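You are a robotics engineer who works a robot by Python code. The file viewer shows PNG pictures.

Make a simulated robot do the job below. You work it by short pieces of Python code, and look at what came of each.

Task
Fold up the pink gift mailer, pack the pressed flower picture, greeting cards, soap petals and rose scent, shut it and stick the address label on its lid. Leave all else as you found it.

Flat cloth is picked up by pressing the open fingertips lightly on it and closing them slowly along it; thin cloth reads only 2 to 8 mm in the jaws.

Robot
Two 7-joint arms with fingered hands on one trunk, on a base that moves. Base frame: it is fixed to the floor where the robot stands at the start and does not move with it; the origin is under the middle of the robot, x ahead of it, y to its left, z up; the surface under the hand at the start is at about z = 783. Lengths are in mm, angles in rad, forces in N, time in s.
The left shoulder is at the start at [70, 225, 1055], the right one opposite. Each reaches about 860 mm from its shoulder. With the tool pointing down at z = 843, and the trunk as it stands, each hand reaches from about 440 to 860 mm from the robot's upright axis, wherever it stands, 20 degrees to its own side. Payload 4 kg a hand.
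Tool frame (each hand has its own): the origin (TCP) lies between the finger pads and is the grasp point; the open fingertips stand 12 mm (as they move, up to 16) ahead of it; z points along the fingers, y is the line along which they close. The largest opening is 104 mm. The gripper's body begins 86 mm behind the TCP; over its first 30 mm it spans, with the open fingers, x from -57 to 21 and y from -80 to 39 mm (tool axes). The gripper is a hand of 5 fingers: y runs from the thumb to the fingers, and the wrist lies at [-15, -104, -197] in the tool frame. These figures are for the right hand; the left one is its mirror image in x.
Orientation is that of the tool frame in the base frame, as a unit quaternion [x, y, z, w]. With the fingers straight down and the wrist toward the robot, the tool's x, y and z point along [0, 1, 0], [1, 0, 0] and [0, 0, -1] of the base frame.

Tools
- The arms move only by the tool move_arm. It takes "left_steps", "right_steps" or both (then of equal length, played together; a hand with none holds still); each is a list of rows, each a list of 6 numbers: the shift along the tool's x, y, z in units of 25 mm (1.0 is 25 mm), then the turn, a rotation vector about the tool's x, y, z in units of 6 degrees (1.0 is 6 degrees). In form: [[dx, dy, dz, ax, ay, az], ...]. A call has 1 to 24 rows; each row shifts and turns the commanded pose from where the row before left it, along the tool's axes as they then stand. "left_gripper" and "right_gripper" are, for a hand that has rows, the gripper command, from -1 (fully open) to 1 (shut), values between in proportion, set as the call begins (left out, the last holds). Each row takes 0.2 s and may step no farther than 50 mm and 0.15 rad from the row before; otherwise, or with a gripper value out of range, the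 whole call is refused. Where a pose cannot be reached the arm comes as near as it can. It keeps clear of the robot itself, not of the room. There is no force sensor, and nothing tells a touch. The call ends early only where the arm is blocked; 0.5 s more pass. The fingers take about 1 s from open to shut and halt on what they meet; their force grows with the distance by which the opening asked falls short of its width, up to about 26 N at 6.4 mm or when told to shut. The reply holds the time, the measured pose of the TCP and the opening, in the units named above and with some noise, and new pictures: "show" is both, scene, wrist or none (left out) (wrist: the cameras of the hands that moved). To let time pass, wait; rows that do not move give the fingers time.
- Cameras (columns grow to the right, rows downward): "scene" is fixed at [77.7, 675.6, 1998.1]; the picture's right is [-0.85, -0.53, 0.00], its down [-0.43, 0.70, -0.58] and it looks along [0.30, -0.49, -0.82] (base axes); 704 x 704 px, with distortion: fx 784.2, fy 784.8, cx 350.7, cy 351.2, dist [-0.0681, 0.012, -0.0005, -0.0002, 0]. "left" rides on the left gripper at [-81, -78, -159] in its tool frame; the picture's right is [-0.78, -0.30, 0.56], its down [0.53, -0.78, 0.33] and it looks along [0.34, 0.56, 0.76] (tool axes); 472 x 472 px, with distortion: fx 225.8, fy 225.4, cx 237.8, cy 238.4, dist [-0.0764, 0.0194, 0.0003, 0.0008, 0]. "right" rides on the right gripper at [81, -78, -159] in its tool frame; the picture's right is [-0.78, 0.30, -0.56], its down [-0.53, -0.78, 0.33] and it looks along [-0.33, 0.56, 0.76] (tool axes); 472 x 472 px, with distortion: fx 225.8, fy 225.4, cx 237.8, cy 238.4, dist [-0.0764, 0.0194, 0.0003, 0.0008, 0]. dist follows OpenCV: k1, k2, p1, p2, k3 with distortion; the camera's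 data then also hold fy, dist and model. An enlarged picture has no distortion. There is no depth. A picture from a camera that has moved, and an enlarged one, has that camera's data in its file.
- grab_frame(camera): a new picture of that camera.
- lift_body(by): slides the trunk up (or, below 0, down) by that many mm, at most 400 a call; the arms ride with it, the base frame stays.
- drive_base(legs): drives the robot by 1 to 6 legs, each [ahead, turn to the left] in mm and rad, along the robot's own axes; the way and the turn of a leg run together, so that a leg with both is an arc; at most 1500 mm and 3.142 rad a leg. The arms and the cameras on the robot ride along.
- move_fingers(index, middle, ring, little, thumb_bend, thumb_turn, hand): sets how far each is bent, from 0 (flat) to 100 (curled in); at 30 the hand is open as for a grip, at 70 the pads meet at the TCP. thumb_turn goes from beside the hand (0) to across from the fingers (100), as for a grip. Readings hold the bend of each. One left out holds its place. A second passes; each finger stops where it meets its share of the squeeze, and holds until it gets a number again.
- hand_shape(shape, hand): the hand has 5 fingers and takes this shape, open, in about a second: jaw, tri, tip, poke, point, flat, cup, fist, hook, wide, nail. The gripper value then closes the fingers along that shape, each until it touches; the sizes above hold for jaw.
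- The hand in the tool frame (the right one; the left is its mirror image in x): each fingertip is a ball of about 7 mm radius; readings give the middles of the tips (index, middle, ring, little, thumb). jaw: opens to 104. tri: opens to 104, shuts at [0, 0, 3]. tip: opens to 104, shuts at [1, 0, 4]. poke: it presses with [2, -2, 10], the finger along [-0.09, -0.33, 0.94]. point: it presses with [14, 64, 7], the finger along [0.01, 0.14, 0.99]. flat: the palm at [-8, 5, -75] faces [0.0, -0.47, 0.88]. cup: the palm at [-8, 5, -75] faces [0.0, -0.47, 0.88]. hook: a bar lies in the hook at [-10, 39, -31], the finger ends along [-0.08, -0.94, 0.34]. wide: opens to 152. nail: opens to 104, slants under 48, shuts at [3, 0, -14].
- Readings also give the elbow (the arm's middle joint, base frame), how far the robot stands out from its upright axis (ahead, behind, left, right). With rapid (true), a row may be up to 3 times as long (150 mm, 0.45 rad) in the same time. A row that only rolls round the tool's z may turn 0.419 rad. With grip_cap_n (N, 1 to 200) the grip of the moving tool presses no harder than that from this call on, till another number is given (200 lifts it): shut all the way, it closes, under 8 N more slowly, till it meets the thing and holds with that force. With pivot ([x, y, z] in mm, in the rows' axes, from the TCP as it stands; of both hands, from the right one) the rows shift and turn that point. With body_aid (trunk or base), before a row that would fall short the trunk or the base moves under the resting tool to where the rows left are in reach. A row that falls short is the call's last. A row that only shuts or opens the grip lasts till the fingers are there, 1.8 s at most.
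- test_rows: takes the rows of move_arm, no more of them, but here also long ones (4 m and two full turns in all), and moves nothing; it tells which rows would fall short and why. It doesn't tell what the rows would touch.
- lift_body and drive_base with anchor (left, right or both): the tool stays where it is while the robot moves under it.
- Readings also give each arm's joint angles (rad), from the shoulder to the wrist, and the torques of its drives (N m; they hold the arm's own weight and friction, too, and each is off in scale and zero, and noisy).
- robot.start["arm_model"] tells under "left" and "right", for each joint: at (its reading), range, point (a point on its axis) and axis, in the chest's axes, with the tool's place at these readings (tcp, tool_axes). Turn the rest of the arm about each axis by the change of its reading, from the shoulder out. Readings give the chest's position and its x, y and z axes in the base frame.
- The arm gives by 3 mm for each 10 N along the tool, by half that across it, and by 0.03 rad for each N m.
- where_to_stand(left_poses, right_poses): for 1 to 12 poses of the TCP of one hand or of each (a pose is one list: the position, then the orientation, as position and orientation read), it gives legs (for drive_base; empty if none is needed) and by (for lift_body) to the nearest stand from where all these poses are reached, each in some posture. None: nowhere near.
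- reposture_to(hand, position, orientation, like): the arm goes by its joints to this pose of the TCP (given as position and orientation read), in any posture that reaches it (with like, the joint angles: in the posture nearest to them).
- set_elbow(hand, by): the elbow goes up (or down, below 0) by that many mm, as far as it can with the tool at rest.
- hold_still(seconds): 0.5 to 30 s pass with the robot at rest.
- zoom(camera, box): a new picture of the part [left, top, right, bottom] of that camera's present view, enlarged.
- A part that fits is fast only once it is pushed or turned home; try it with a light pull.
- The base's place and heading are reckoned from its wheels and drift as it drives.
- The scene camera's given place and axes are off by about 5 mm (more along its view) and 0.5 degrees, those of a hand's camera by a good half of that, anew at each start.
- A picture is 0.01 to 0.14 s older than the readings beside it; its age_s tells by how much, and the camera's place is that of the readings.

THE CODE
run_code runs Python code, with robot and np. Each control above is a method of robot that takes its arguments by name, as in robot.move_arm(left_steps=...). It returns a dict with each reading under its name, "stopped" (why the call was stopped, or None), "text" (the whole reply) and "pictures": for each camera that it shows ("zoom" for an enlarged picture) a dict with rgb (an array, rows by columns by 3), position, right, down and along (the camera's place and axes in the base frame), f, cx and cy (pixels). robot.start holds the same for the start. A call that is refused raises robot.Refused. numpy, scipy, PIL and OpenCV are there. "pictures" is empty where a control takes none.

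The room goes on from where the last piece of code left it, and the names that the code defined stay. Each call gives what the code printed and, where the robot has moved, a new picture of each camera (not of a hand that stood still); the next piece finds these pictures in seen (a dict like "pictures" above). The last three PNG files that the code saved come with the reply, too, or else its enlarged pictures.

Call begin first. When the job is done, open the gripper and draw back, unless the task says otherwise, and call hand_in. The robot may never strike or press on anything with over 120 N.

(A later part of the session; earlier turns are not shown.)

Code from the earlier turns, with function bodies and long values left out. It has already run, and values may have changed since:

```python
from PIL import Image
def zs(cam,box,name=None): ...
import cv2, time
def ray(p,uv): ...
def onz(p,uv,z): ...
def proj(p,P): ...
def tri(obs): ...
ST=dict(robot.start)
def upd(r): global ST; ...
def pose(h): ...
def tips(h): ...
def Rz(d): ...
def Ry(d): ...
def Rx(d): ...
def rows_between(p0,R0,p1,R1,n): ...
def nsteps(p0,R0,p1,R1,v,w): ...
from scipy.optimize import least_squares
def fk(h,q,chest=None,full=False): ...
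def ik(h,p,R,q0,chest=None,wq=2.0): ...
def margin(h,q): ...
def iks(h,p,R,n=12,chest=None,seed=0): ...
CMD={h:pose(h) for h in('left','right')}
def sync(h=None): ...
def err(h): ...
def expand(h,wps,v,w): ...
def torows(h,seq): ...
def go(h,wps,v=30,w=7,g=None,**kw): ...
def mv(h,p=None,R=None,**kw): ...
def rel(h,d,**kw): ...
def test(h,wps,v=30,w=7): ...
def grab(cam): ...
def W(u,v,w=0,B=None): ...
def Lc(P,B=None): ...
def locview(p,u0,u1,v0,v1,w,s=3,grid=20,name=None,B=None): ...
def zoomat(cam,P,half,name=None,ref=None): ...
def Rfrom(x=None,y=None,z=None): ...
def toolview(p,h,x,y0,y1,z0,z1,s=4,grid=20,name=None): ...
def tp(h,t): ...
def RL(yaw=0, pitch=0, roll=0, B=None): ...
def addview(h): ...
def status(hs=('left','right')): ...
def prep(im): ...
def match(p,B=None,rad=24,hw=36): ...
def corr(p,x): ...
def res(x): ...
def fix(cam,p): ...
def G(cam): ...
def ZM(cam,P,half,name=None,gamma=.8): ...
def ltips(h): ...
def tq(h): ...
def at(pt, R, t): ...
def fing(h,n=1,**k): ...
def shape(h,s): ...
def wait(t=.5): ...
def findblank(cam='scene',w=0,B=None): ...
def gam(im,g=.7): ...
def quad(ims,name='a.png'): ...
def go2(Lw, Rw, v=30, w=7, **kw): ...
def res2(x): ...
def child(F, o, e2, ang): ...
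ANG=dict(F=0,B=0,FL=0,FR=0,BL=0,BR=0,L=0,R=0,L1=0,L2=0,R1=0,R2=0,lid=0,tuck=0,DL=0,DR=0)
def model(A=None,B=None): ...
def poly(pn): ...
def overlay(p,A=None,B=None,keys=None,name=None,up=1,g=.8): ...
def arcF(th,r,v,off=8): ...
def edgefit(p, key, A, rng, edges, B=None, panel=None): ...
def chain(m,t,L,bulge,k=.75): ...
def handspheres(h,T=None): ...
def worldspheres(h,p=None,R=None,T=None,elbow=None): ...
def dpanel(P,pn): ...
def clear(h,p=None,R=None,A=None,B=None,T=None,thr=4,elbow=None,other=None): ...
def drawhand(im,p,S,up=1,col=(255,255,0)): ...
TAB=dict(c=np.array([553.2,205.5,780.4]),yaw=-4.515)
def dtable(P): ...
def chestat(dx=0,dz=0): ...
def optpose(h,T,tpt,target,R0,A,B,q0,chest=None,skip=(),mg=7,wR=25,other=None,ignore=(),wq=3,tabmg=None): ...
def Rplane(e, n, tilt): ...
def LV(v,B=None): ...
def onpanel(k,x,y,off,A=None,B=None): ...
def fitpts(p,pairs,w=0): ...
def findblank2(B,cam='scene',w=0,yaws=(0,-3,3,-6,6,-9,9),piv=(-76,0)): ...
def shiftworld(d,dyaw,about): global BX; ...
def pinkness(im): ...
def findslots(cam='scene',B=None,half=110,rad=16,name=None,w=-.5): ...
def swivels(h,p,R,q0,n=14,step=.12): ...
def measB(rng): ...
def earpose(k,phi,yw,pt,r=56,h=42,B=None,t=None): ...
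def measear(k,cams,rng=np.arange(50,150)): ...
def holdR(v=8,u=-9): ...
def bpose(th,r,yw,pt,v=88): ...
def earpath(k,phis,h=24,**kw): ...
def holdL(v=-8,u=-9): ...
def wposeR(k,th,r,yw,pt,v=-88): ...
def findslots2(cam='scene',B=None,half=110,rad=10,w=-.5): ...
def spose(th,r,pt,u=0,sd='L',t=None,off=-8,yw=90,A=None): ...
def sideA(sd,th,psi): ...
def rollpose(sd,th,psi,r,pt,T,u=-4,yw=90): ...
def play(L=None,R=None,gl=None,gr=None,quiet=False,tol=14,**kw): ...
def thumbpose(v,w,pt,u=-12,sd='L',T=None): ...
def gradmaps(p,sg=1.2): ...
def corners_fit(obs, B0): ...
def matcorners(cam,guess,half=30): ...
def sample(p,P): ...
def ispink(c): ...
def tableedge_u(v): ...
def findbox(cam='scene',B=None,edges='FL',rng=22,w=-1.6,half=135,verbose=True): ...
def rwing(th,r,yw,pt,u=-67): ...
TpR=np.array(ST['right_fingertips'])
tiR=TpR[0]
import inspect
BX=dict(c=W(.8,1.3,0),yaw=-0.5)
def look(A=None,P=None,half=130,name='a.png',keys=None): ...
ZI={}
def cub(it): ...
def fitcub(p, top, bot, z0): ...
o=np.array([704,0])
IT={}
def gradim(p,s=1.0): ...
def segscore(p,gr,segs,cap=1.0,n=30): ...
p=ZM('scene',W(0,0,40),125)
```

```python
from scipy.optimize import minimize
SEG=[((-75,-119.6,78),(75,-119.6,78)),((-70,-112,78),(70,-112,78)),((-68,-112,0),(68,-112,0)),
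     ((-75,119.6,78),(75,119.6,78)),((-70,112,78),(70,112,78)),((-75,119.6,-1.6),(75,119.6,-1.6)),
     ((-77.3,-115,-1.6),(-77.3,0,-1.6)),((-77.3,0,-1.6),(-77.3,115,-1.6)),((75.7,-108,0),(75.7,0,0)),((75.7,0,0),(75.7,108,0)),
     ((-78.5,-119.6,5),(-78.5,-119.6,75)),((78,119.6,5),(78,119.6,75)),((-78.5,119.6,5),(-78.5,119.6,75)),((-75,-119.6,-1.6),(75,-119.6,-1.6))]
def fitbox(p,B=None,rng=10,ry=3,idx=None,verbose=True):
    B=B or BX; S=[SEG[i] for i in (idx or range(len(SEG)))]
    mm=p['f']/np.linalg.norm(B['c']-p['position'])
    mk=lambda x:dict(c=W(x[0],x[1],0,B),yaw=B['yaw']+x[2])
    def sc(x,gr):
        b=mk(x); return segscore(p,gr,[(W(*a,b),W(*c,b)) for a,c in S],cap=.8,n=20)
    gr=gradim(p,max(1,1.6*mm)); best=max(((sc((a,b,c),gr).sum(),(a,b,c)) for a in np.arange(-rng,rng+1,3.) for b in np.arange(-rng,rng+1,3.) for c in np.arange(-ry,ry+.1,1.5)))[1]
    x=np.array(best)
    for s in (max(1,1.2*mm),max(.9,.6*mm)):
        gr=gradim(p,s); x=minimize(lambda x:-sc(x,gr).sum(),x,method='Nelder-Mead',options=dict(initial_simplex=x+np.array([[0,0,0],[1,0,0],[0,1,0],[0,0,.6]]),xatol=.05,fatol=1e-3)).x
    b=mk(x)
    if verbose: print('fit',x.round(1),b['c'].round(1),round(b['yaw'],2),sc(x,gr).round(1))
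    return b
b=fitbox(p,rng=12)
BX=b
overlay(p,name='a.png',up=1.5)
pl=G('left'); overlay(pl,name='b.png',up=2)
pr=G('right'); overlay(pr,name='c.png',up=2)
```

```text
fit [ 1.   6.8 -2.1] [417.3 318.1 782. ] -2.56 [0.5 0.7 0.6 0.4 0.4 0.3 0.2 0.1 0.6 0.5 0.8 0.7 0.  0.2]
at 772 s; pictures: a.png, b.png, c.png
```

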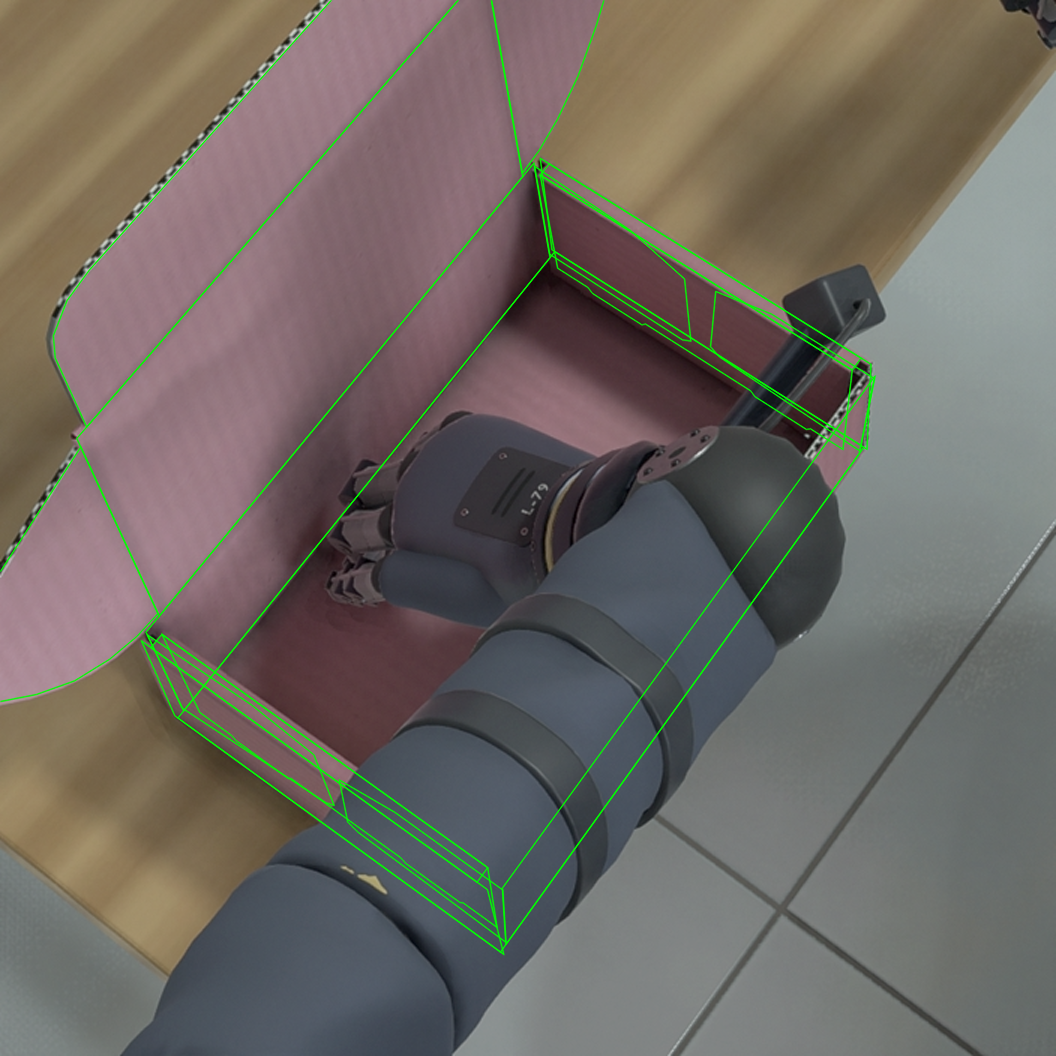

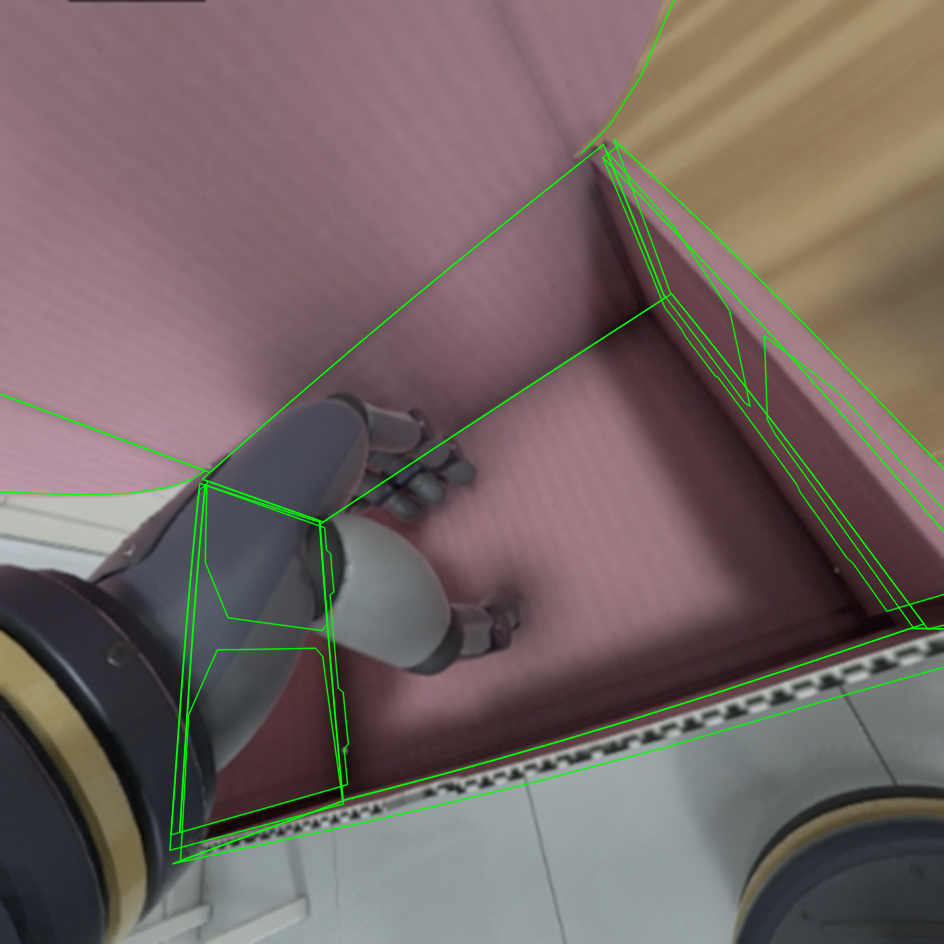

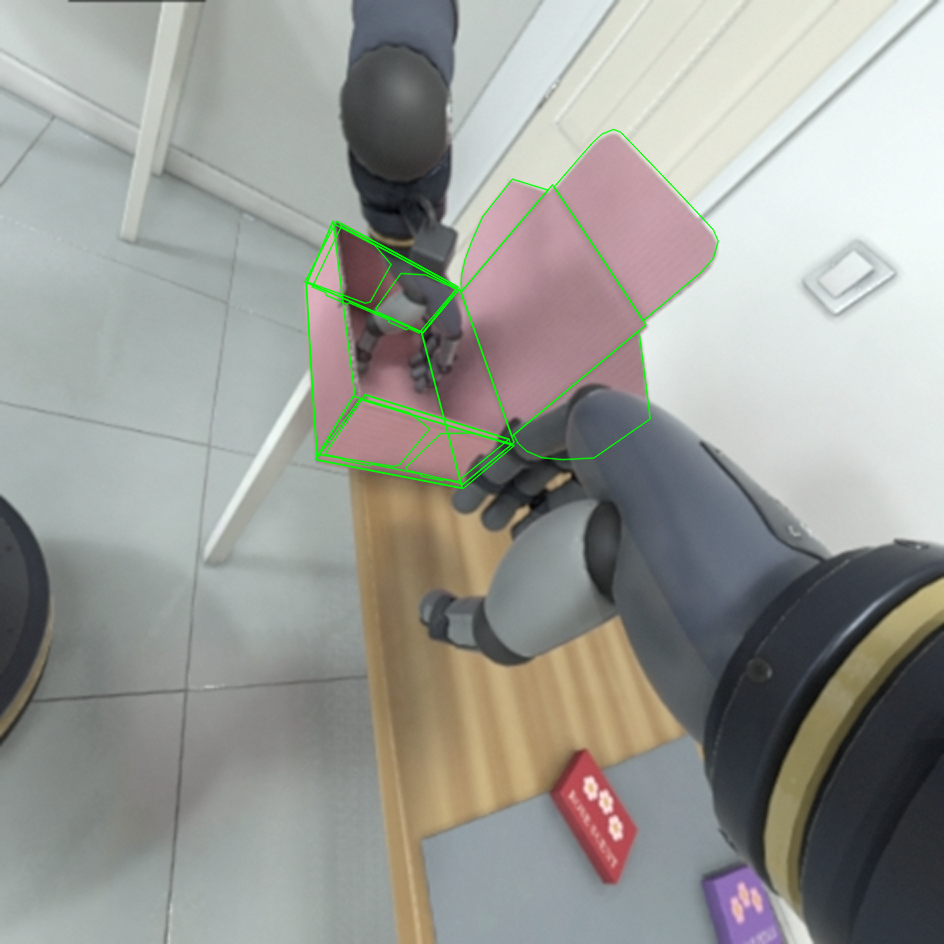

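```python
def flappose(sd,beta,yw,pt,l=54,h=68,off=-7.8,A=None,t=None):
    k='D'+sd; sg=1 if sd=='L' else -1; e=-1 if sd=='L' else 1
    R=RL(-sg*yw,pt); t=(tiR*[-sg,1,1]) if t is None else t
    return at(onpanel(k,-e*h,l,off,{**(A or {}),k:beta}),R,t),R
print(Lc(onpanel('DR',-68,54,-7.8,{'DR':0})),Lc(onpanel('DR',-68,54,-7.8,{'DR':90})),Lc(onpanel('DL',68,54,-7.8,{'DL':90})))
print(TpR)
oth=worldspheres('left',elbow=np.array(ST['left_elbow']))
FP=[(-12,95,30),(0,95,30),(20,92,30),(40,90,30),(60,85,30),(80,80,30),(100,72,30),(120,62,30),(135,55,30)]
q=np.array([1.46,.7,-1.91,1.5,-.13,.76,1.32])
for b_,yw,pt in FP:
    p,R=flappose('R',b_,yw,pt); q,e=ik('right',p,R,q); A={'DR':max(b_,0)}
    J=fk('right',q,None,True)[2]
    print(b_,Lc(p).round(0),q.round(2),round(e,1),margin('right',q).min().round(2),clear('right',p,R,A,T=TpR,other=oth,thr=15,elbow=J[3]),'|',{k:v for k,v in clear('left',A=A,thr=25).items() if 'DR' in k})
```

```text
[  88.132 -162.3    145.446] [  26.353 -116.1    147.063] [ 26.353 116.1   147.063]
[[ 10.8  96.1 -25.3]
 [-10.1  -7.5 -57.8]
 [-24.4 -10.1 -63.3]
 [-37.  -10.5 -67.3]
 [ 18.   31.  -25.4]]
-12 [ 116. -229.   75.] [ 1.37  0.34 -1.89  0.47 -0.12  1.46  1.25] 0.2 0.43 {'indexT-DR': 11.1, 'index2-DR': 11.7} | {}
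0 [ 105. -232.   75.] [ 1.39  0.42 -1.9   0.62 -0.12  1.39  1.25] 0.0 0.58 {'indexT-DR': 0.0, 'index2-DR': 0.8} | {}
20 [  82. -232.   76.] [ 1.43  0.57 -1.91  0.92 -0.13  1.19  1.28] 0.0 0.66 {'indexT-DR': 0.0, 'index2-DR': 5.4} | {}
40 [  62. -225.   76.] [ 1.45  0.65 -1.92  1.11 -0.14  1.06  1.29] 0.0 0.65 {'indexT-DR': 0.0, 'index2-DR': 9.8} | {}
60 [  42. -213.   77.] [ 1.46  0.75 -1.93  1.33 -0.14  0.85  1.33] 0.0 0.63 {'indexT-DR': 0.0, 'index2-DR': 12.7} | {}
80 [  27. -197.   77.] [ 1.47  0.8  -1.94  1.5  -0.13  0.66  1.35] 0.0 0.62 {'indexT-DR': 0.0, 'index2-DR': 14.7} | {}
100 [  14. -177.   77.] [ 1.47  0.84 -1.95  1.68 -0.12  0.39  1.38] 0.0 0.62 {'indexT-DR': 0.0} | {}
120 [   6. -155.   77.] [ 1.44  0.86 -1.93  1.85 -0.09  0.07  1.41] 0.0 0.64 {'indexT-DR': -0.0} | {}
135 [   5. -140.   77.] [ 1.4   0.84 -1.9   1.93 -0.08 -0.15  1.43] 0.0 0.58 {'indexT-DR': -0.0} | {}
at 772 s; pictures: none, as the robot has not moved
```

```python
go('right',[(W(-20,-280,120),RL(82,26))],v=18,w=5)
shape('right','point'); fing('right',index=0); print(ST['right_fingertips'],ST['right_bend'])
FP=[(-10,88,24),(0,88,24),(20,88,25),(40,86,26),(60,83,28),(80,79,30),(100,72,30),(120,64,30),(135,58,30)]
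fpath=[flappose('R',*f) for f in FP]
p,R=fpath[0]
go('right',[(p+LV(0,-45,0) if False else p+Rz(BX['yaw'])@np.array([-5,-42,0]),R)],v=18,w=5)
go('right',[(p,R)],v=10,w=5)
print(ltips('right')[0].round(1))
_=look(ANG,P=W(50,-110,130),keys=['lid','DR','tuck','R'])
```

```text
right loc [ -22.5 -279.5  119.1] err [-2.4  0.6 -0.9] [ 0.3 -0.5 -0. ] open 35.4 q [ 1.57  1.07 -1.93  1.67 -0.35  0.8   1.51] marg 0.64 elb [ 103. -266. 1141.]
[[12.9, 95.2, -24.7], [-9.4, -7.3, -56.7], [-24.6, -10.8, -63.6], [-37.2, -9.1, -67.1], [18.0, 30.0, -26.4]] [0.0, 100.0, 100.0, 100.0, 98.0, 86.0]
right loc [  97.1 -280.8   83.2] err [-3.4 -0.7  0.2] [ 0.4 -0.3 -0.1] open 50.9 q [ 1.43  0.62 -1.84  0.89 -0.28  1.2   1.37] marg 0.73 elb [ 211. -177. 1102.]
right loc [ 101.2 -236.5   83.5] err [-4.2  1.7  0.5] [ 0.2 -0.3 -0.1] open 50.9 q [ 1.44  0.57 -1.84  0.93 -0.29  1.11  1.41] marg 0.73 elb [ 221. -156. 1103.]
[  90.8 -159.4  145.1]
at 781 s; pictures: scene, right, a.png
```

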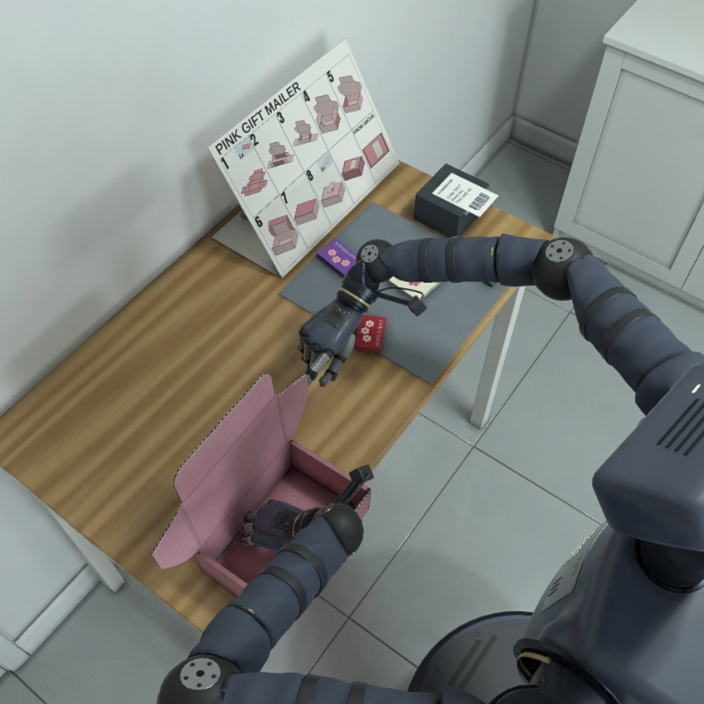

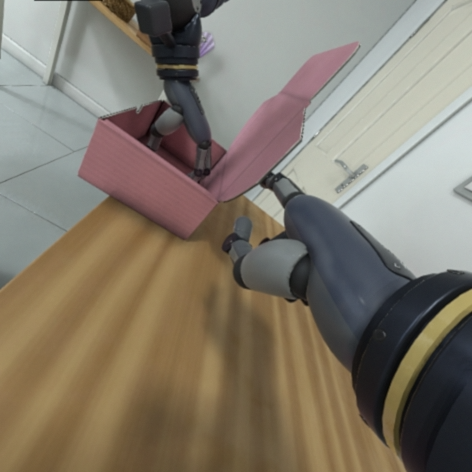

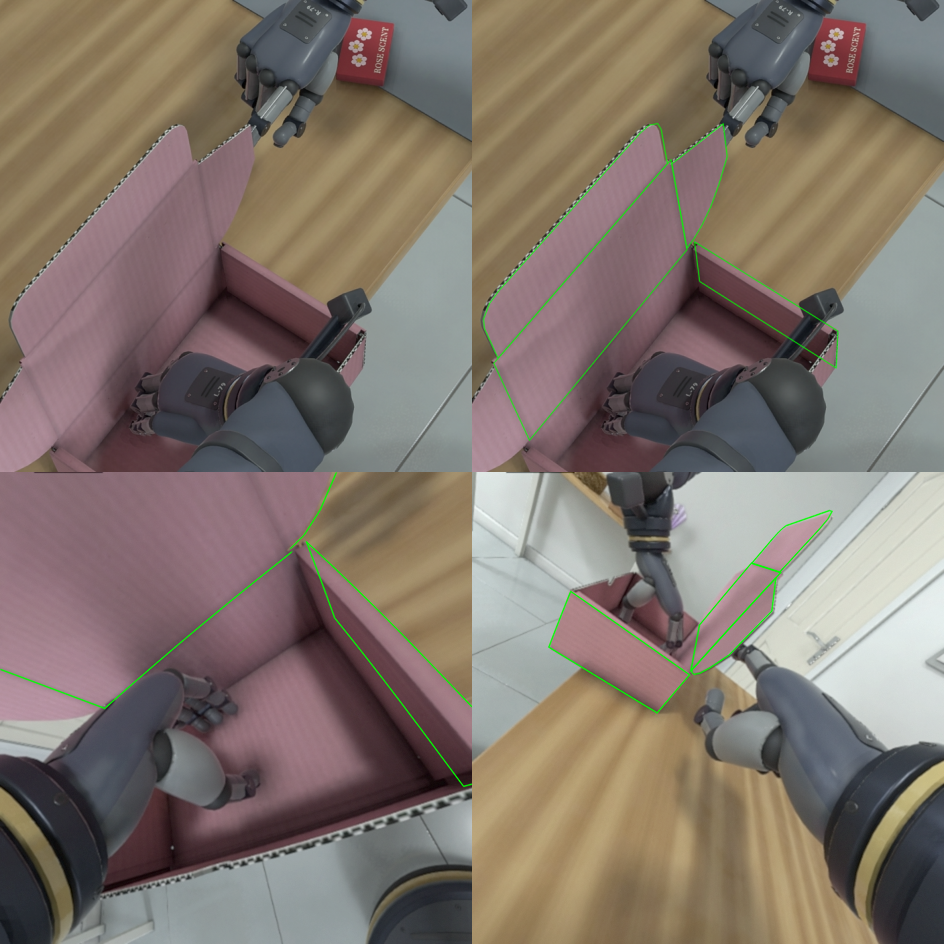

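```python
dR=Rz(BX['yaw'])@np.array([4,-1.,0])
go('right',[(p+dR,R) for p,R in fpath[1:5]],v=6,w=3)
print(ltips('right')[0].round(1),ST['right_fingertips'][0])
_=look({**ANG,'DR':60},P=W(50,-70,130),keys=['lid','DR','tuck','R','base'])
```

```text
right loc [  39.6 -218.1   79.9] err [-3.8 -1.1  0.6] [ 0.3 -0.2 -0.3] open 55.4 q [ 1.45  0.78 -1.88  1.39 -0.24  0.79  1.42] marg 0.69 elb [ 175. -213. 1108.]
[  38.3 -143.7  154.2] [10.5, 100.1, -30.4]
at 785 s; pictures: scene, right, a.png
```

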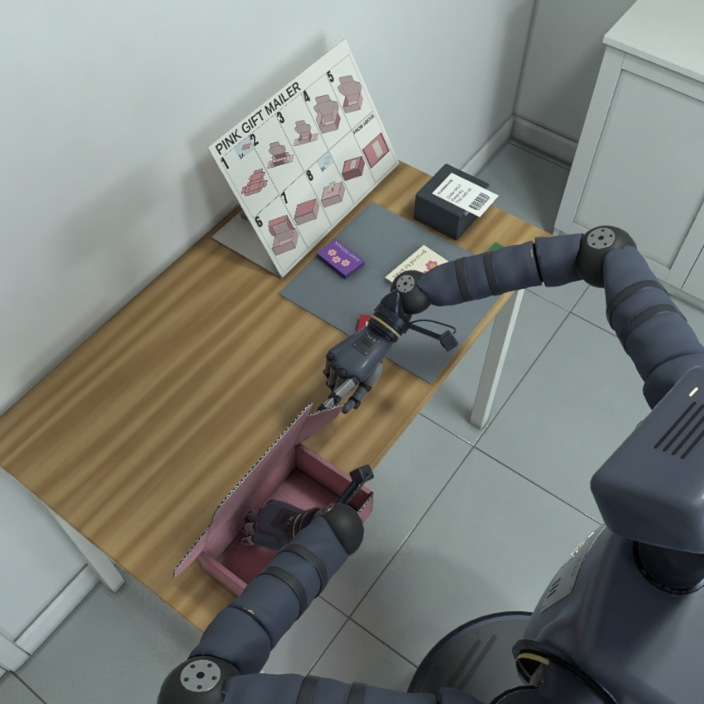

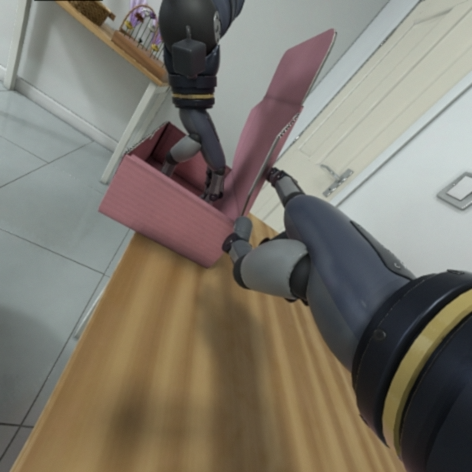

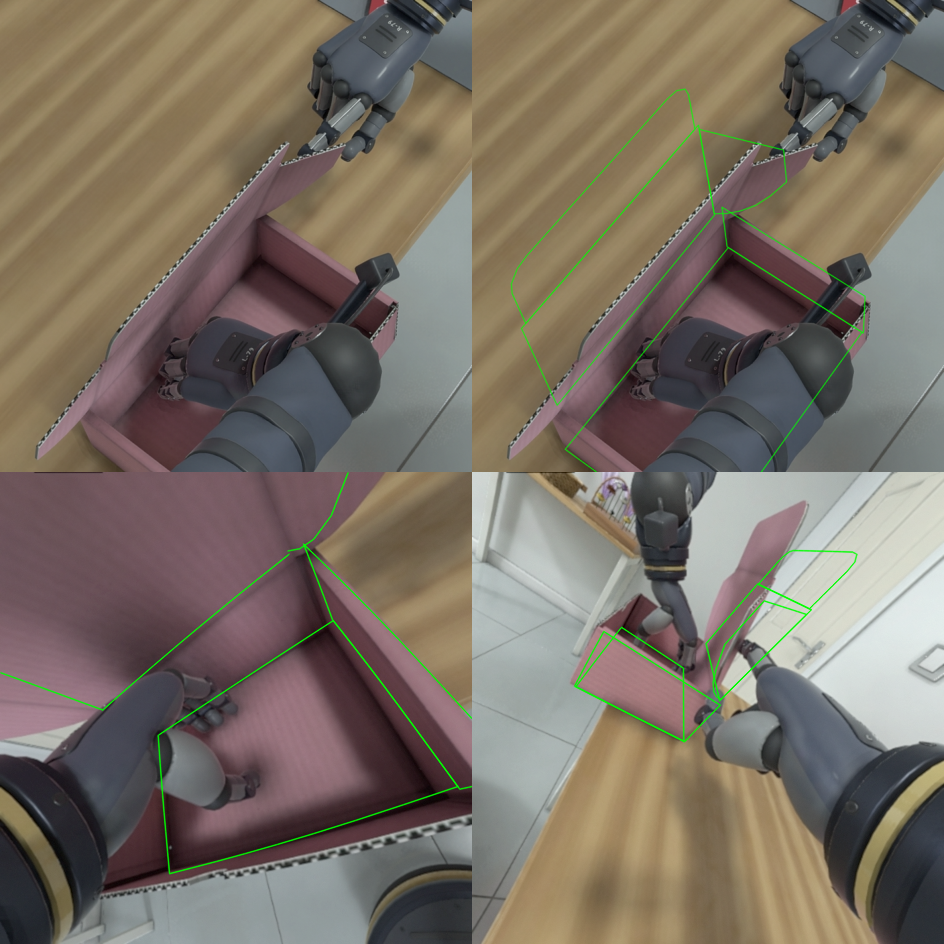

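```python
p=ZM('scene',W(50,-30,130),140)
b5=dict(BX); print(edgefit(p,'lid',{**ANG},np.arange(0,45,1.),[4,5,6],panel='tuck'))
print(ltips('left').round(1)[[0,1,2,4]],ST['left_bend'])
go('right',[(p_+dR,R) for p_,R in fpath[3::-1]],v=8,w=3)
p=ZM('scene',W(50,-30,130),140)
print(edgefit(p,'lid',{**ANG},np.arange(-10,45,1.),[4,5,6],panel='tuck'))
print(ltips('left').round(1)[[0,1,2,4]],ST['left_bend'])
_=look(ANG,P=W(50,-70,130),keys=['lid','DR','tuck','R','base'])
```

```text
[(19.0, 0.86), (23.0, 0.64), (29.0, 0.53)]
[[ 45.2  -1.4   9.6]
 [ 40.9  17.7   8.9]
 [ 39.7  32.8  13.4]
 [-28.5  -1.1  10.6]] [40.0, 41.0, 42.0, 35.0, 50.0, 100.0]
right loc [ 106.6 -238.    83.3] err [-2.8  1.1  0.3] [-0.1 -0.3  0. ] open 51.4 q [ 1.46  0.55 -1.87  0.9  -0.26  1.13  1.41] marg 0.69 elb [ 224. -154. 1103.]
[(8.0, 0.72), (29.0, 0.45), (14.0, 0.45)]
[[ 45.   -1.3   9.6]
 [ 40.7  17.8   8.8]
 [ 39.6  32.9  13.3]
 [-27.2  -1.9  10.6]] [40.0, 41.0, 42.0, 35.0, 50.0, 100.0]
at 787 s; pictures: scene, right, a.png
```

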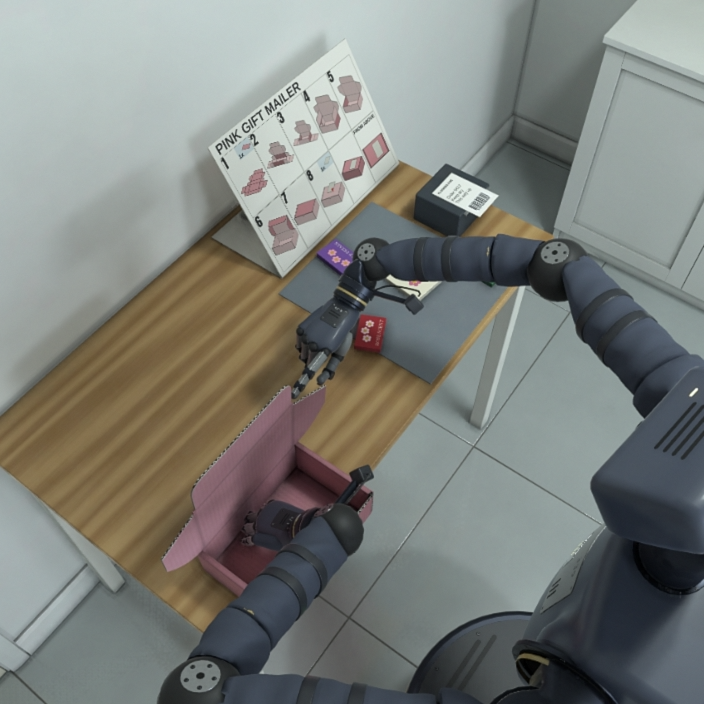

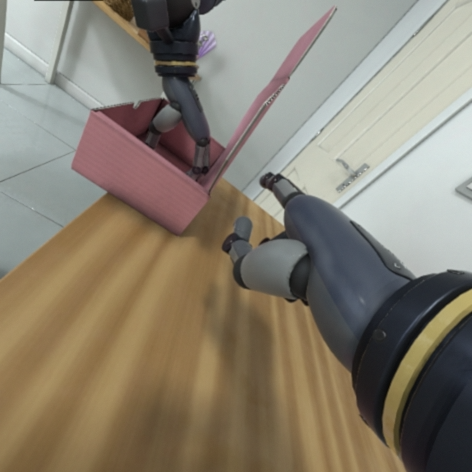

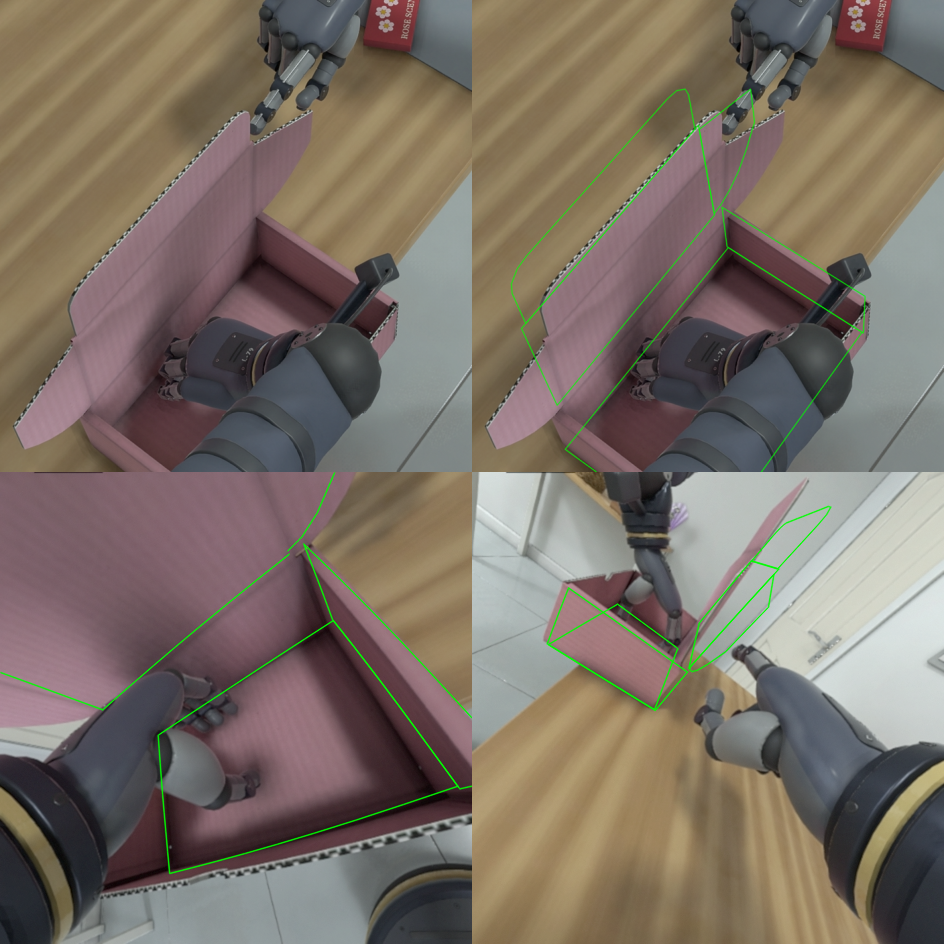

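```python
go('right',[(CMD['right'][0]+Rz(BX['yaw'])@np.array([0,-60,20]),None),(W(-10,-380,130),RL(70,24))],v=20,w=5)
p0,R0=CMD['left']
go('left',[(p0+[0,0,14],R0)],v=4,quiet=True,tol=20)
go('left',[(p0+Rz(BX['yaw'])@np.array([-10,0,40]),RL(0,0)),(W(-30,10,115),RL(0,0)),(W(-95,10,125),RL(0,0))],v=12)
p=ZM('scene',W(0,0,60),150); BX=fitbox(p,rng=9,ry=4.5)
print(edgefit(p,'lid',{**ANG},np.arange(-10,45,1.),[4,5,6],panel='tuck'))
ANG['lid']=6; overlay(p,name='a.png',up=1.4)
print(tableedge_u(0))
```

```text
right loc [ -12.4 -378.8  130.4] err [-2.4  1.3  0.4] [ 0.1 -0.6  0.1] open 51.4 q [ 1.66  1.25 -1.96  1.62 -0.39  0.84  1.59] marg 0.6 elb [  45. -290. 1144.]
left loc [-98.1  11.2 127. ] err [-3.1  1.3  2. ] [-0.  -0.2 -0. ] open 55.8 q [ 1.8   0.69 -1.94  2.44  0.88 -1.47  1.9 ] marg 0.07 elb [ 271.  646. 1192.]
fit [-1.9 -0.  -2.2] [415.5 318.1 782. ] -4.72 [0.4 0.8 0.6 0.3 0.5 0.5 0.3 0.1 0.5 0.4 0.7 0.6 0.  0.2]
[(8.0, 1.15), (29.0, 0.4), (43.0, 0.33)]
-33.0063382934366
at 795 s; pictures: scene, right, left, a.png
```

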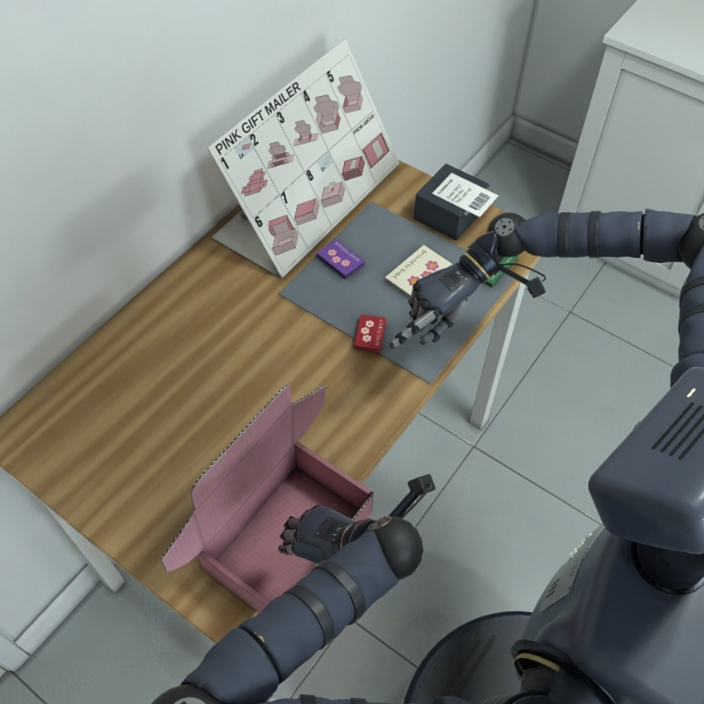

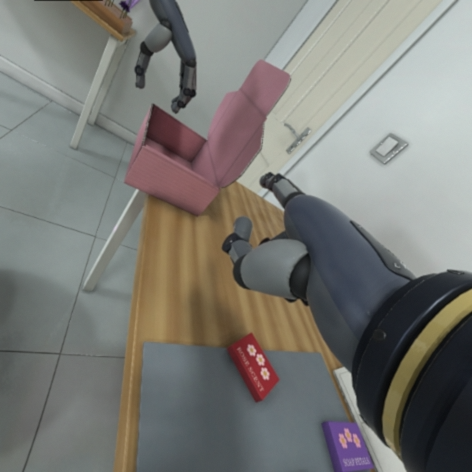

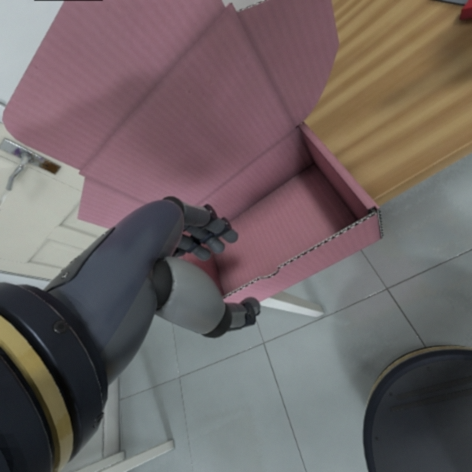

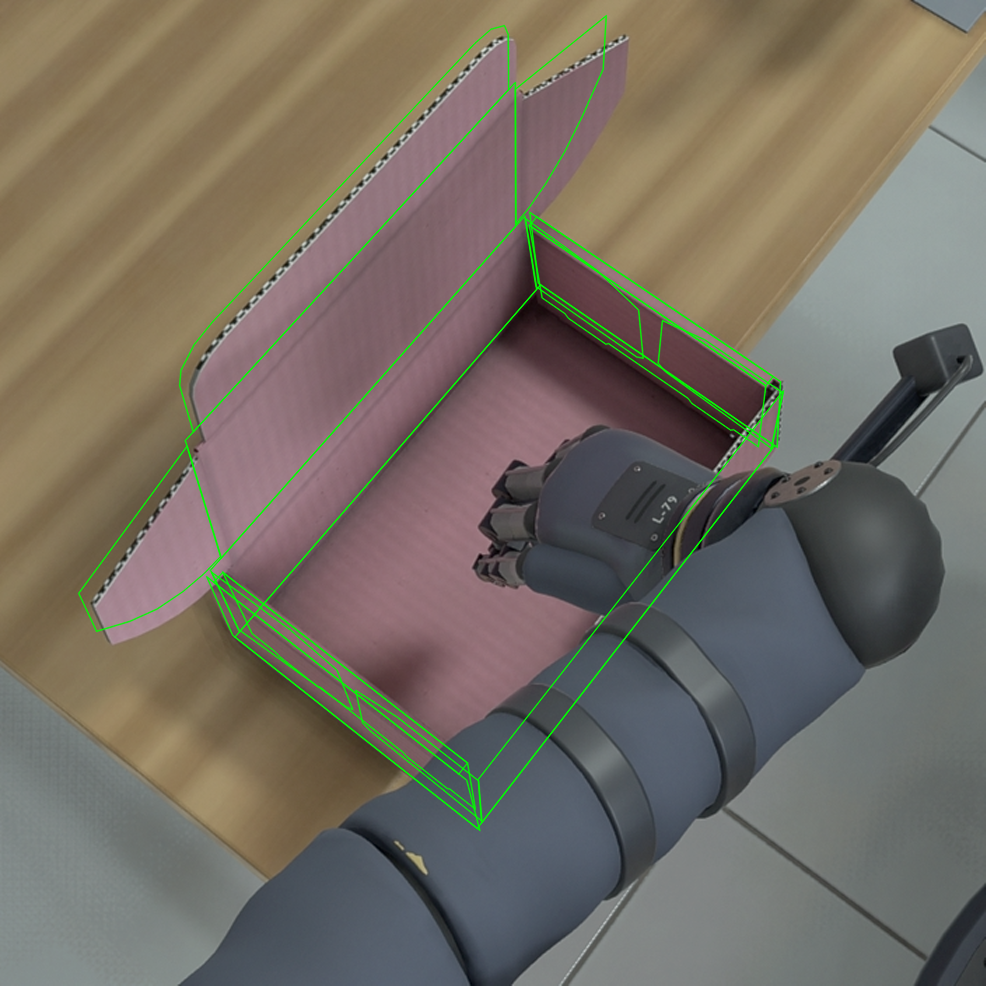

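```python
ANG['lid']=8; ANG['DR']=14
print(ST['left_fingertips'])
R=RL(0,0)
go('left',[(W(-70,2,120),R),(W(-70,2,42),R)],v=12,quiet=True)
print(ltips('left').round(1)[[0,1,4]], clear('left',thr=12))
go('left',[(W(0,2,42),R)],v=7)
print(ltips('left').round(1)[[0,1,4]])
g=dict(c=W(62,0,0),yaw=BX['yaw'])
p=ZM('scene',W(60,0,60),150); BX=fitbox(p,g,rng=12,ry=7.5); overlay(p,name='a.png',up=1.4); print(tableedge_u(0))
```

```text
[[-6.3, 46.9, 3.8], [11.7, 45.0, 4.7], [28.2, 43.9, 0.1], [43.8, 51.5, -15.9], [-1.8, -25.2, 3.0]]
[[-25.5  -2.8  40.2]
 [-27.4  15.2  39.3]
 [-97.6   2.   40.9]] {'thumbT-F': 10.3}
left loc [-2.1  2.4 45.3] err [-2.   0.6  3.3] [-0.1 -0.1 -0.2] open 56.0 q [ 1.61  0.62 -2.03  2.05  0.68 -1.19  1.74] marg 0.46 elb [ 286.  629. 1150.]
[[ 44.8  -4.1  41.6]
 [ 43.   13.9  40.7]
 [-27.5   1.3  42. ]]
fit [-0.1 -1.9 -0.4] [477.  311.1 782. ] -5.13 [0.5 0.8 0.6 0.5 0.7 0.5 0.2 0.1 0.6 0.3 0.6 0.6 0.  0.2]
-94.93074920044862
at 800 s; pictures: scene, left, a.png
```

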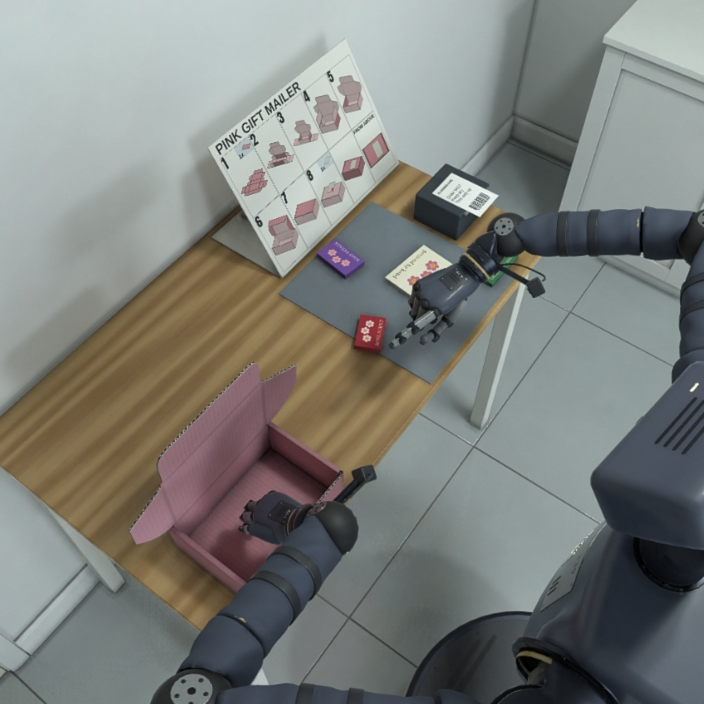

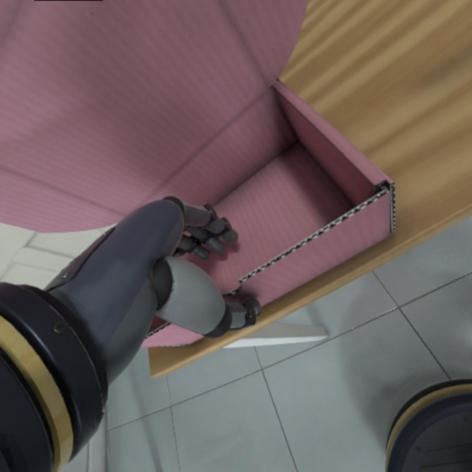

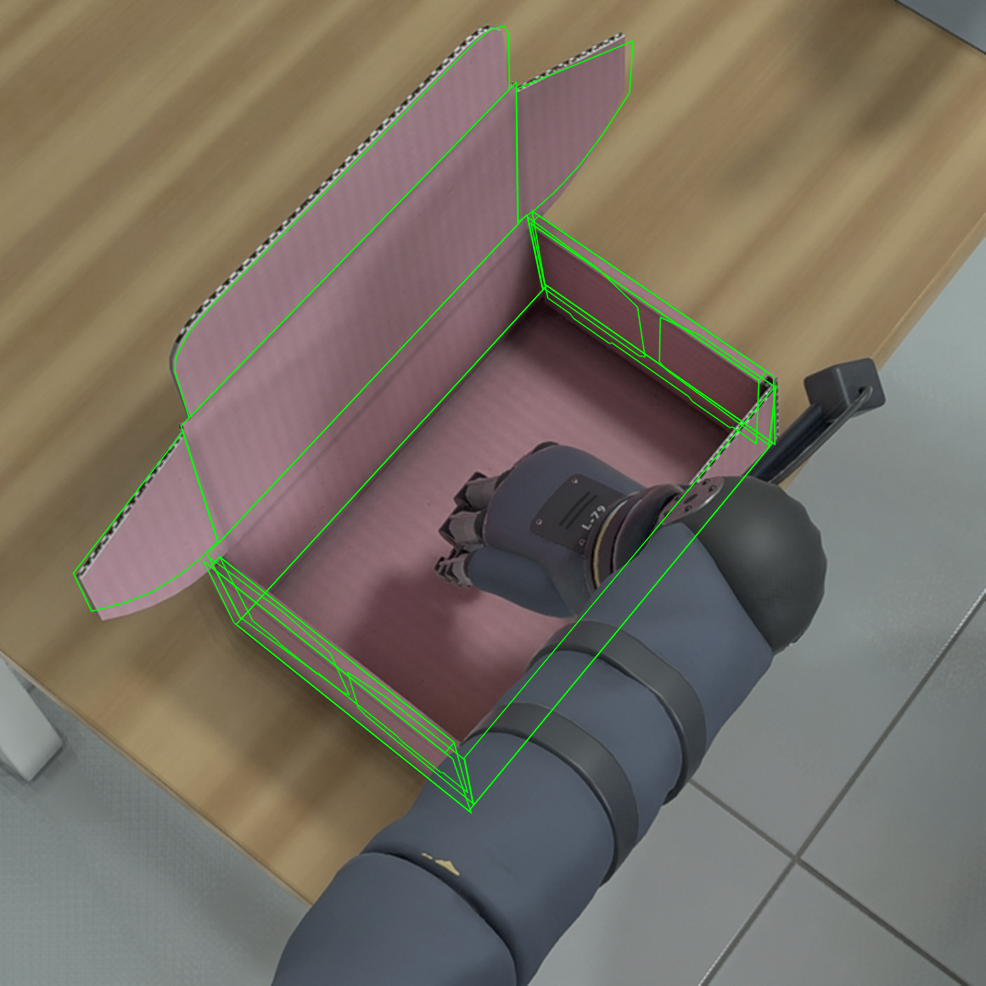

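```python
R=RL(0,0)
go('left',[(W(-77,2,42),R)],v=7,quiet=True)
play(L=[CMD['left']]*4,gl=.6,quiet=True,grip_cap_n=10)
play(L=[CMD['left']]*8,gl=1,grip_cap_n=10)
print(ltips('left').round(1)[[0,1,2,4]])
p=ZM('scene',W(0,0,60),150); BX=fitbox(p,rng=9,ry=12); overlay(p,name='a.png',up=1.2)
```

```text
left loc [-78.2   2.3  44.4] err [-1.2  0.4  2.4] [-0.1 -0.1 -0.3] open 1.2 q [ 1.6   0.62 -2.05  2.1   0.65 -1.21  1.78] marg 0.41 elb [ 286.  628. 1153.]
[[-73.4  -4.1  41.2]
 [-72.6  12.9  42.3]
 [-74.8  30.2  43.5]
 [-87.6   1.9  41.7]]
fit [-0.6  2.8  2.3] [476.7 314.  782. ] -2.79 [0.5 0.8 0.6 0.6 0.6 0.6 0.6 0.1 0.6 0.4 0.5 0.7 0.1 0.2]
at 806 s; pictures: scene, left, a.png
```

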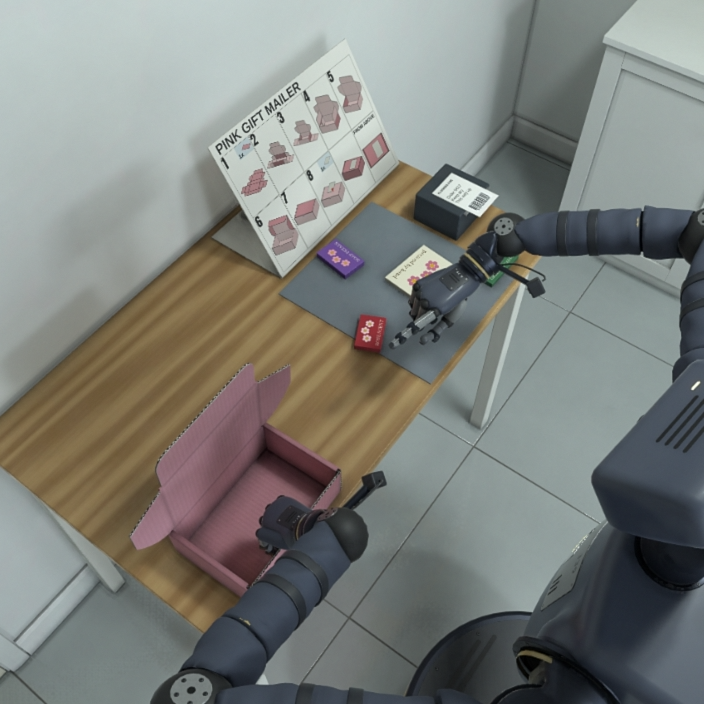

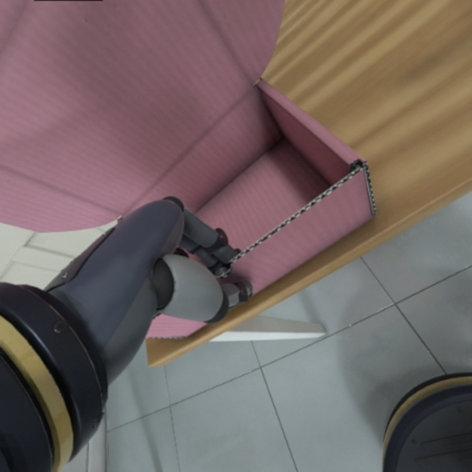

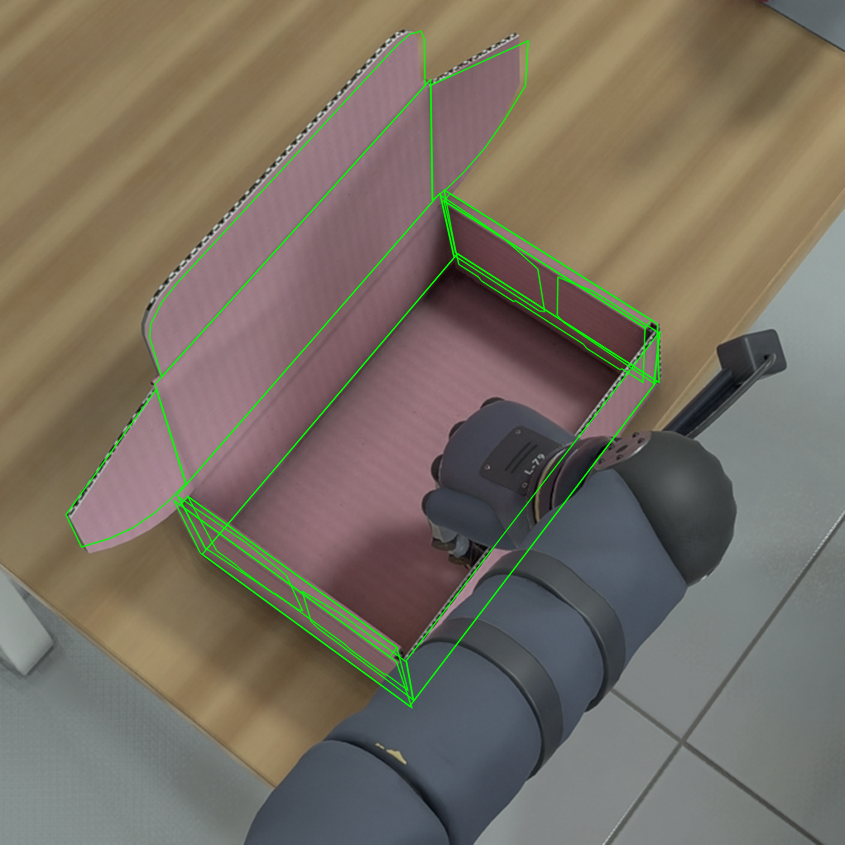

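```python
rel('right',[30,-70,20],v=20)
d=np.array([505,175,782.])-BX['c']
rel('left',d+[0,0,1],v=8)
p=ZM('scene',BX['c']+d+[0,0,60],150); BX=fitbox(p,dict(c=BX['c']+d,yaw=BX['yaw']),rng=12,ry=9); overlay(p,name='a.png',up=1.2)
```

```text
right loc [ -37.3 -449.1  149.8] err [-2.9 -1.7 -0.2] [ 0.2 -0.4  0.2] open 51.4 q [ 1.63  1.19 -1.92  1.31 -0.33  1.09  1.5 ] marg 0.65 elb [  64. -281. 1152.]
left loc [ -41.4 -133.3   47.4] err [-0.   1.8  4.4] [-0.1 -0.1 -0.2] open 0.1 q [ 1.56  0.21 -1.95  1.73  0.81 -1.25  1.78] marg 0.61 elb [ 323.  498. 1141.]
fit [1.  6.7 4.2] [506.3 181.6 782. ] 1.44 [0.5 0.8 0.6 0.5 0.4 0.5 0.2 0.1 0.6 0.4 0.6 0.7 0.2 0.4]
at 812 s; pictures: scene, right, left, a.png
```

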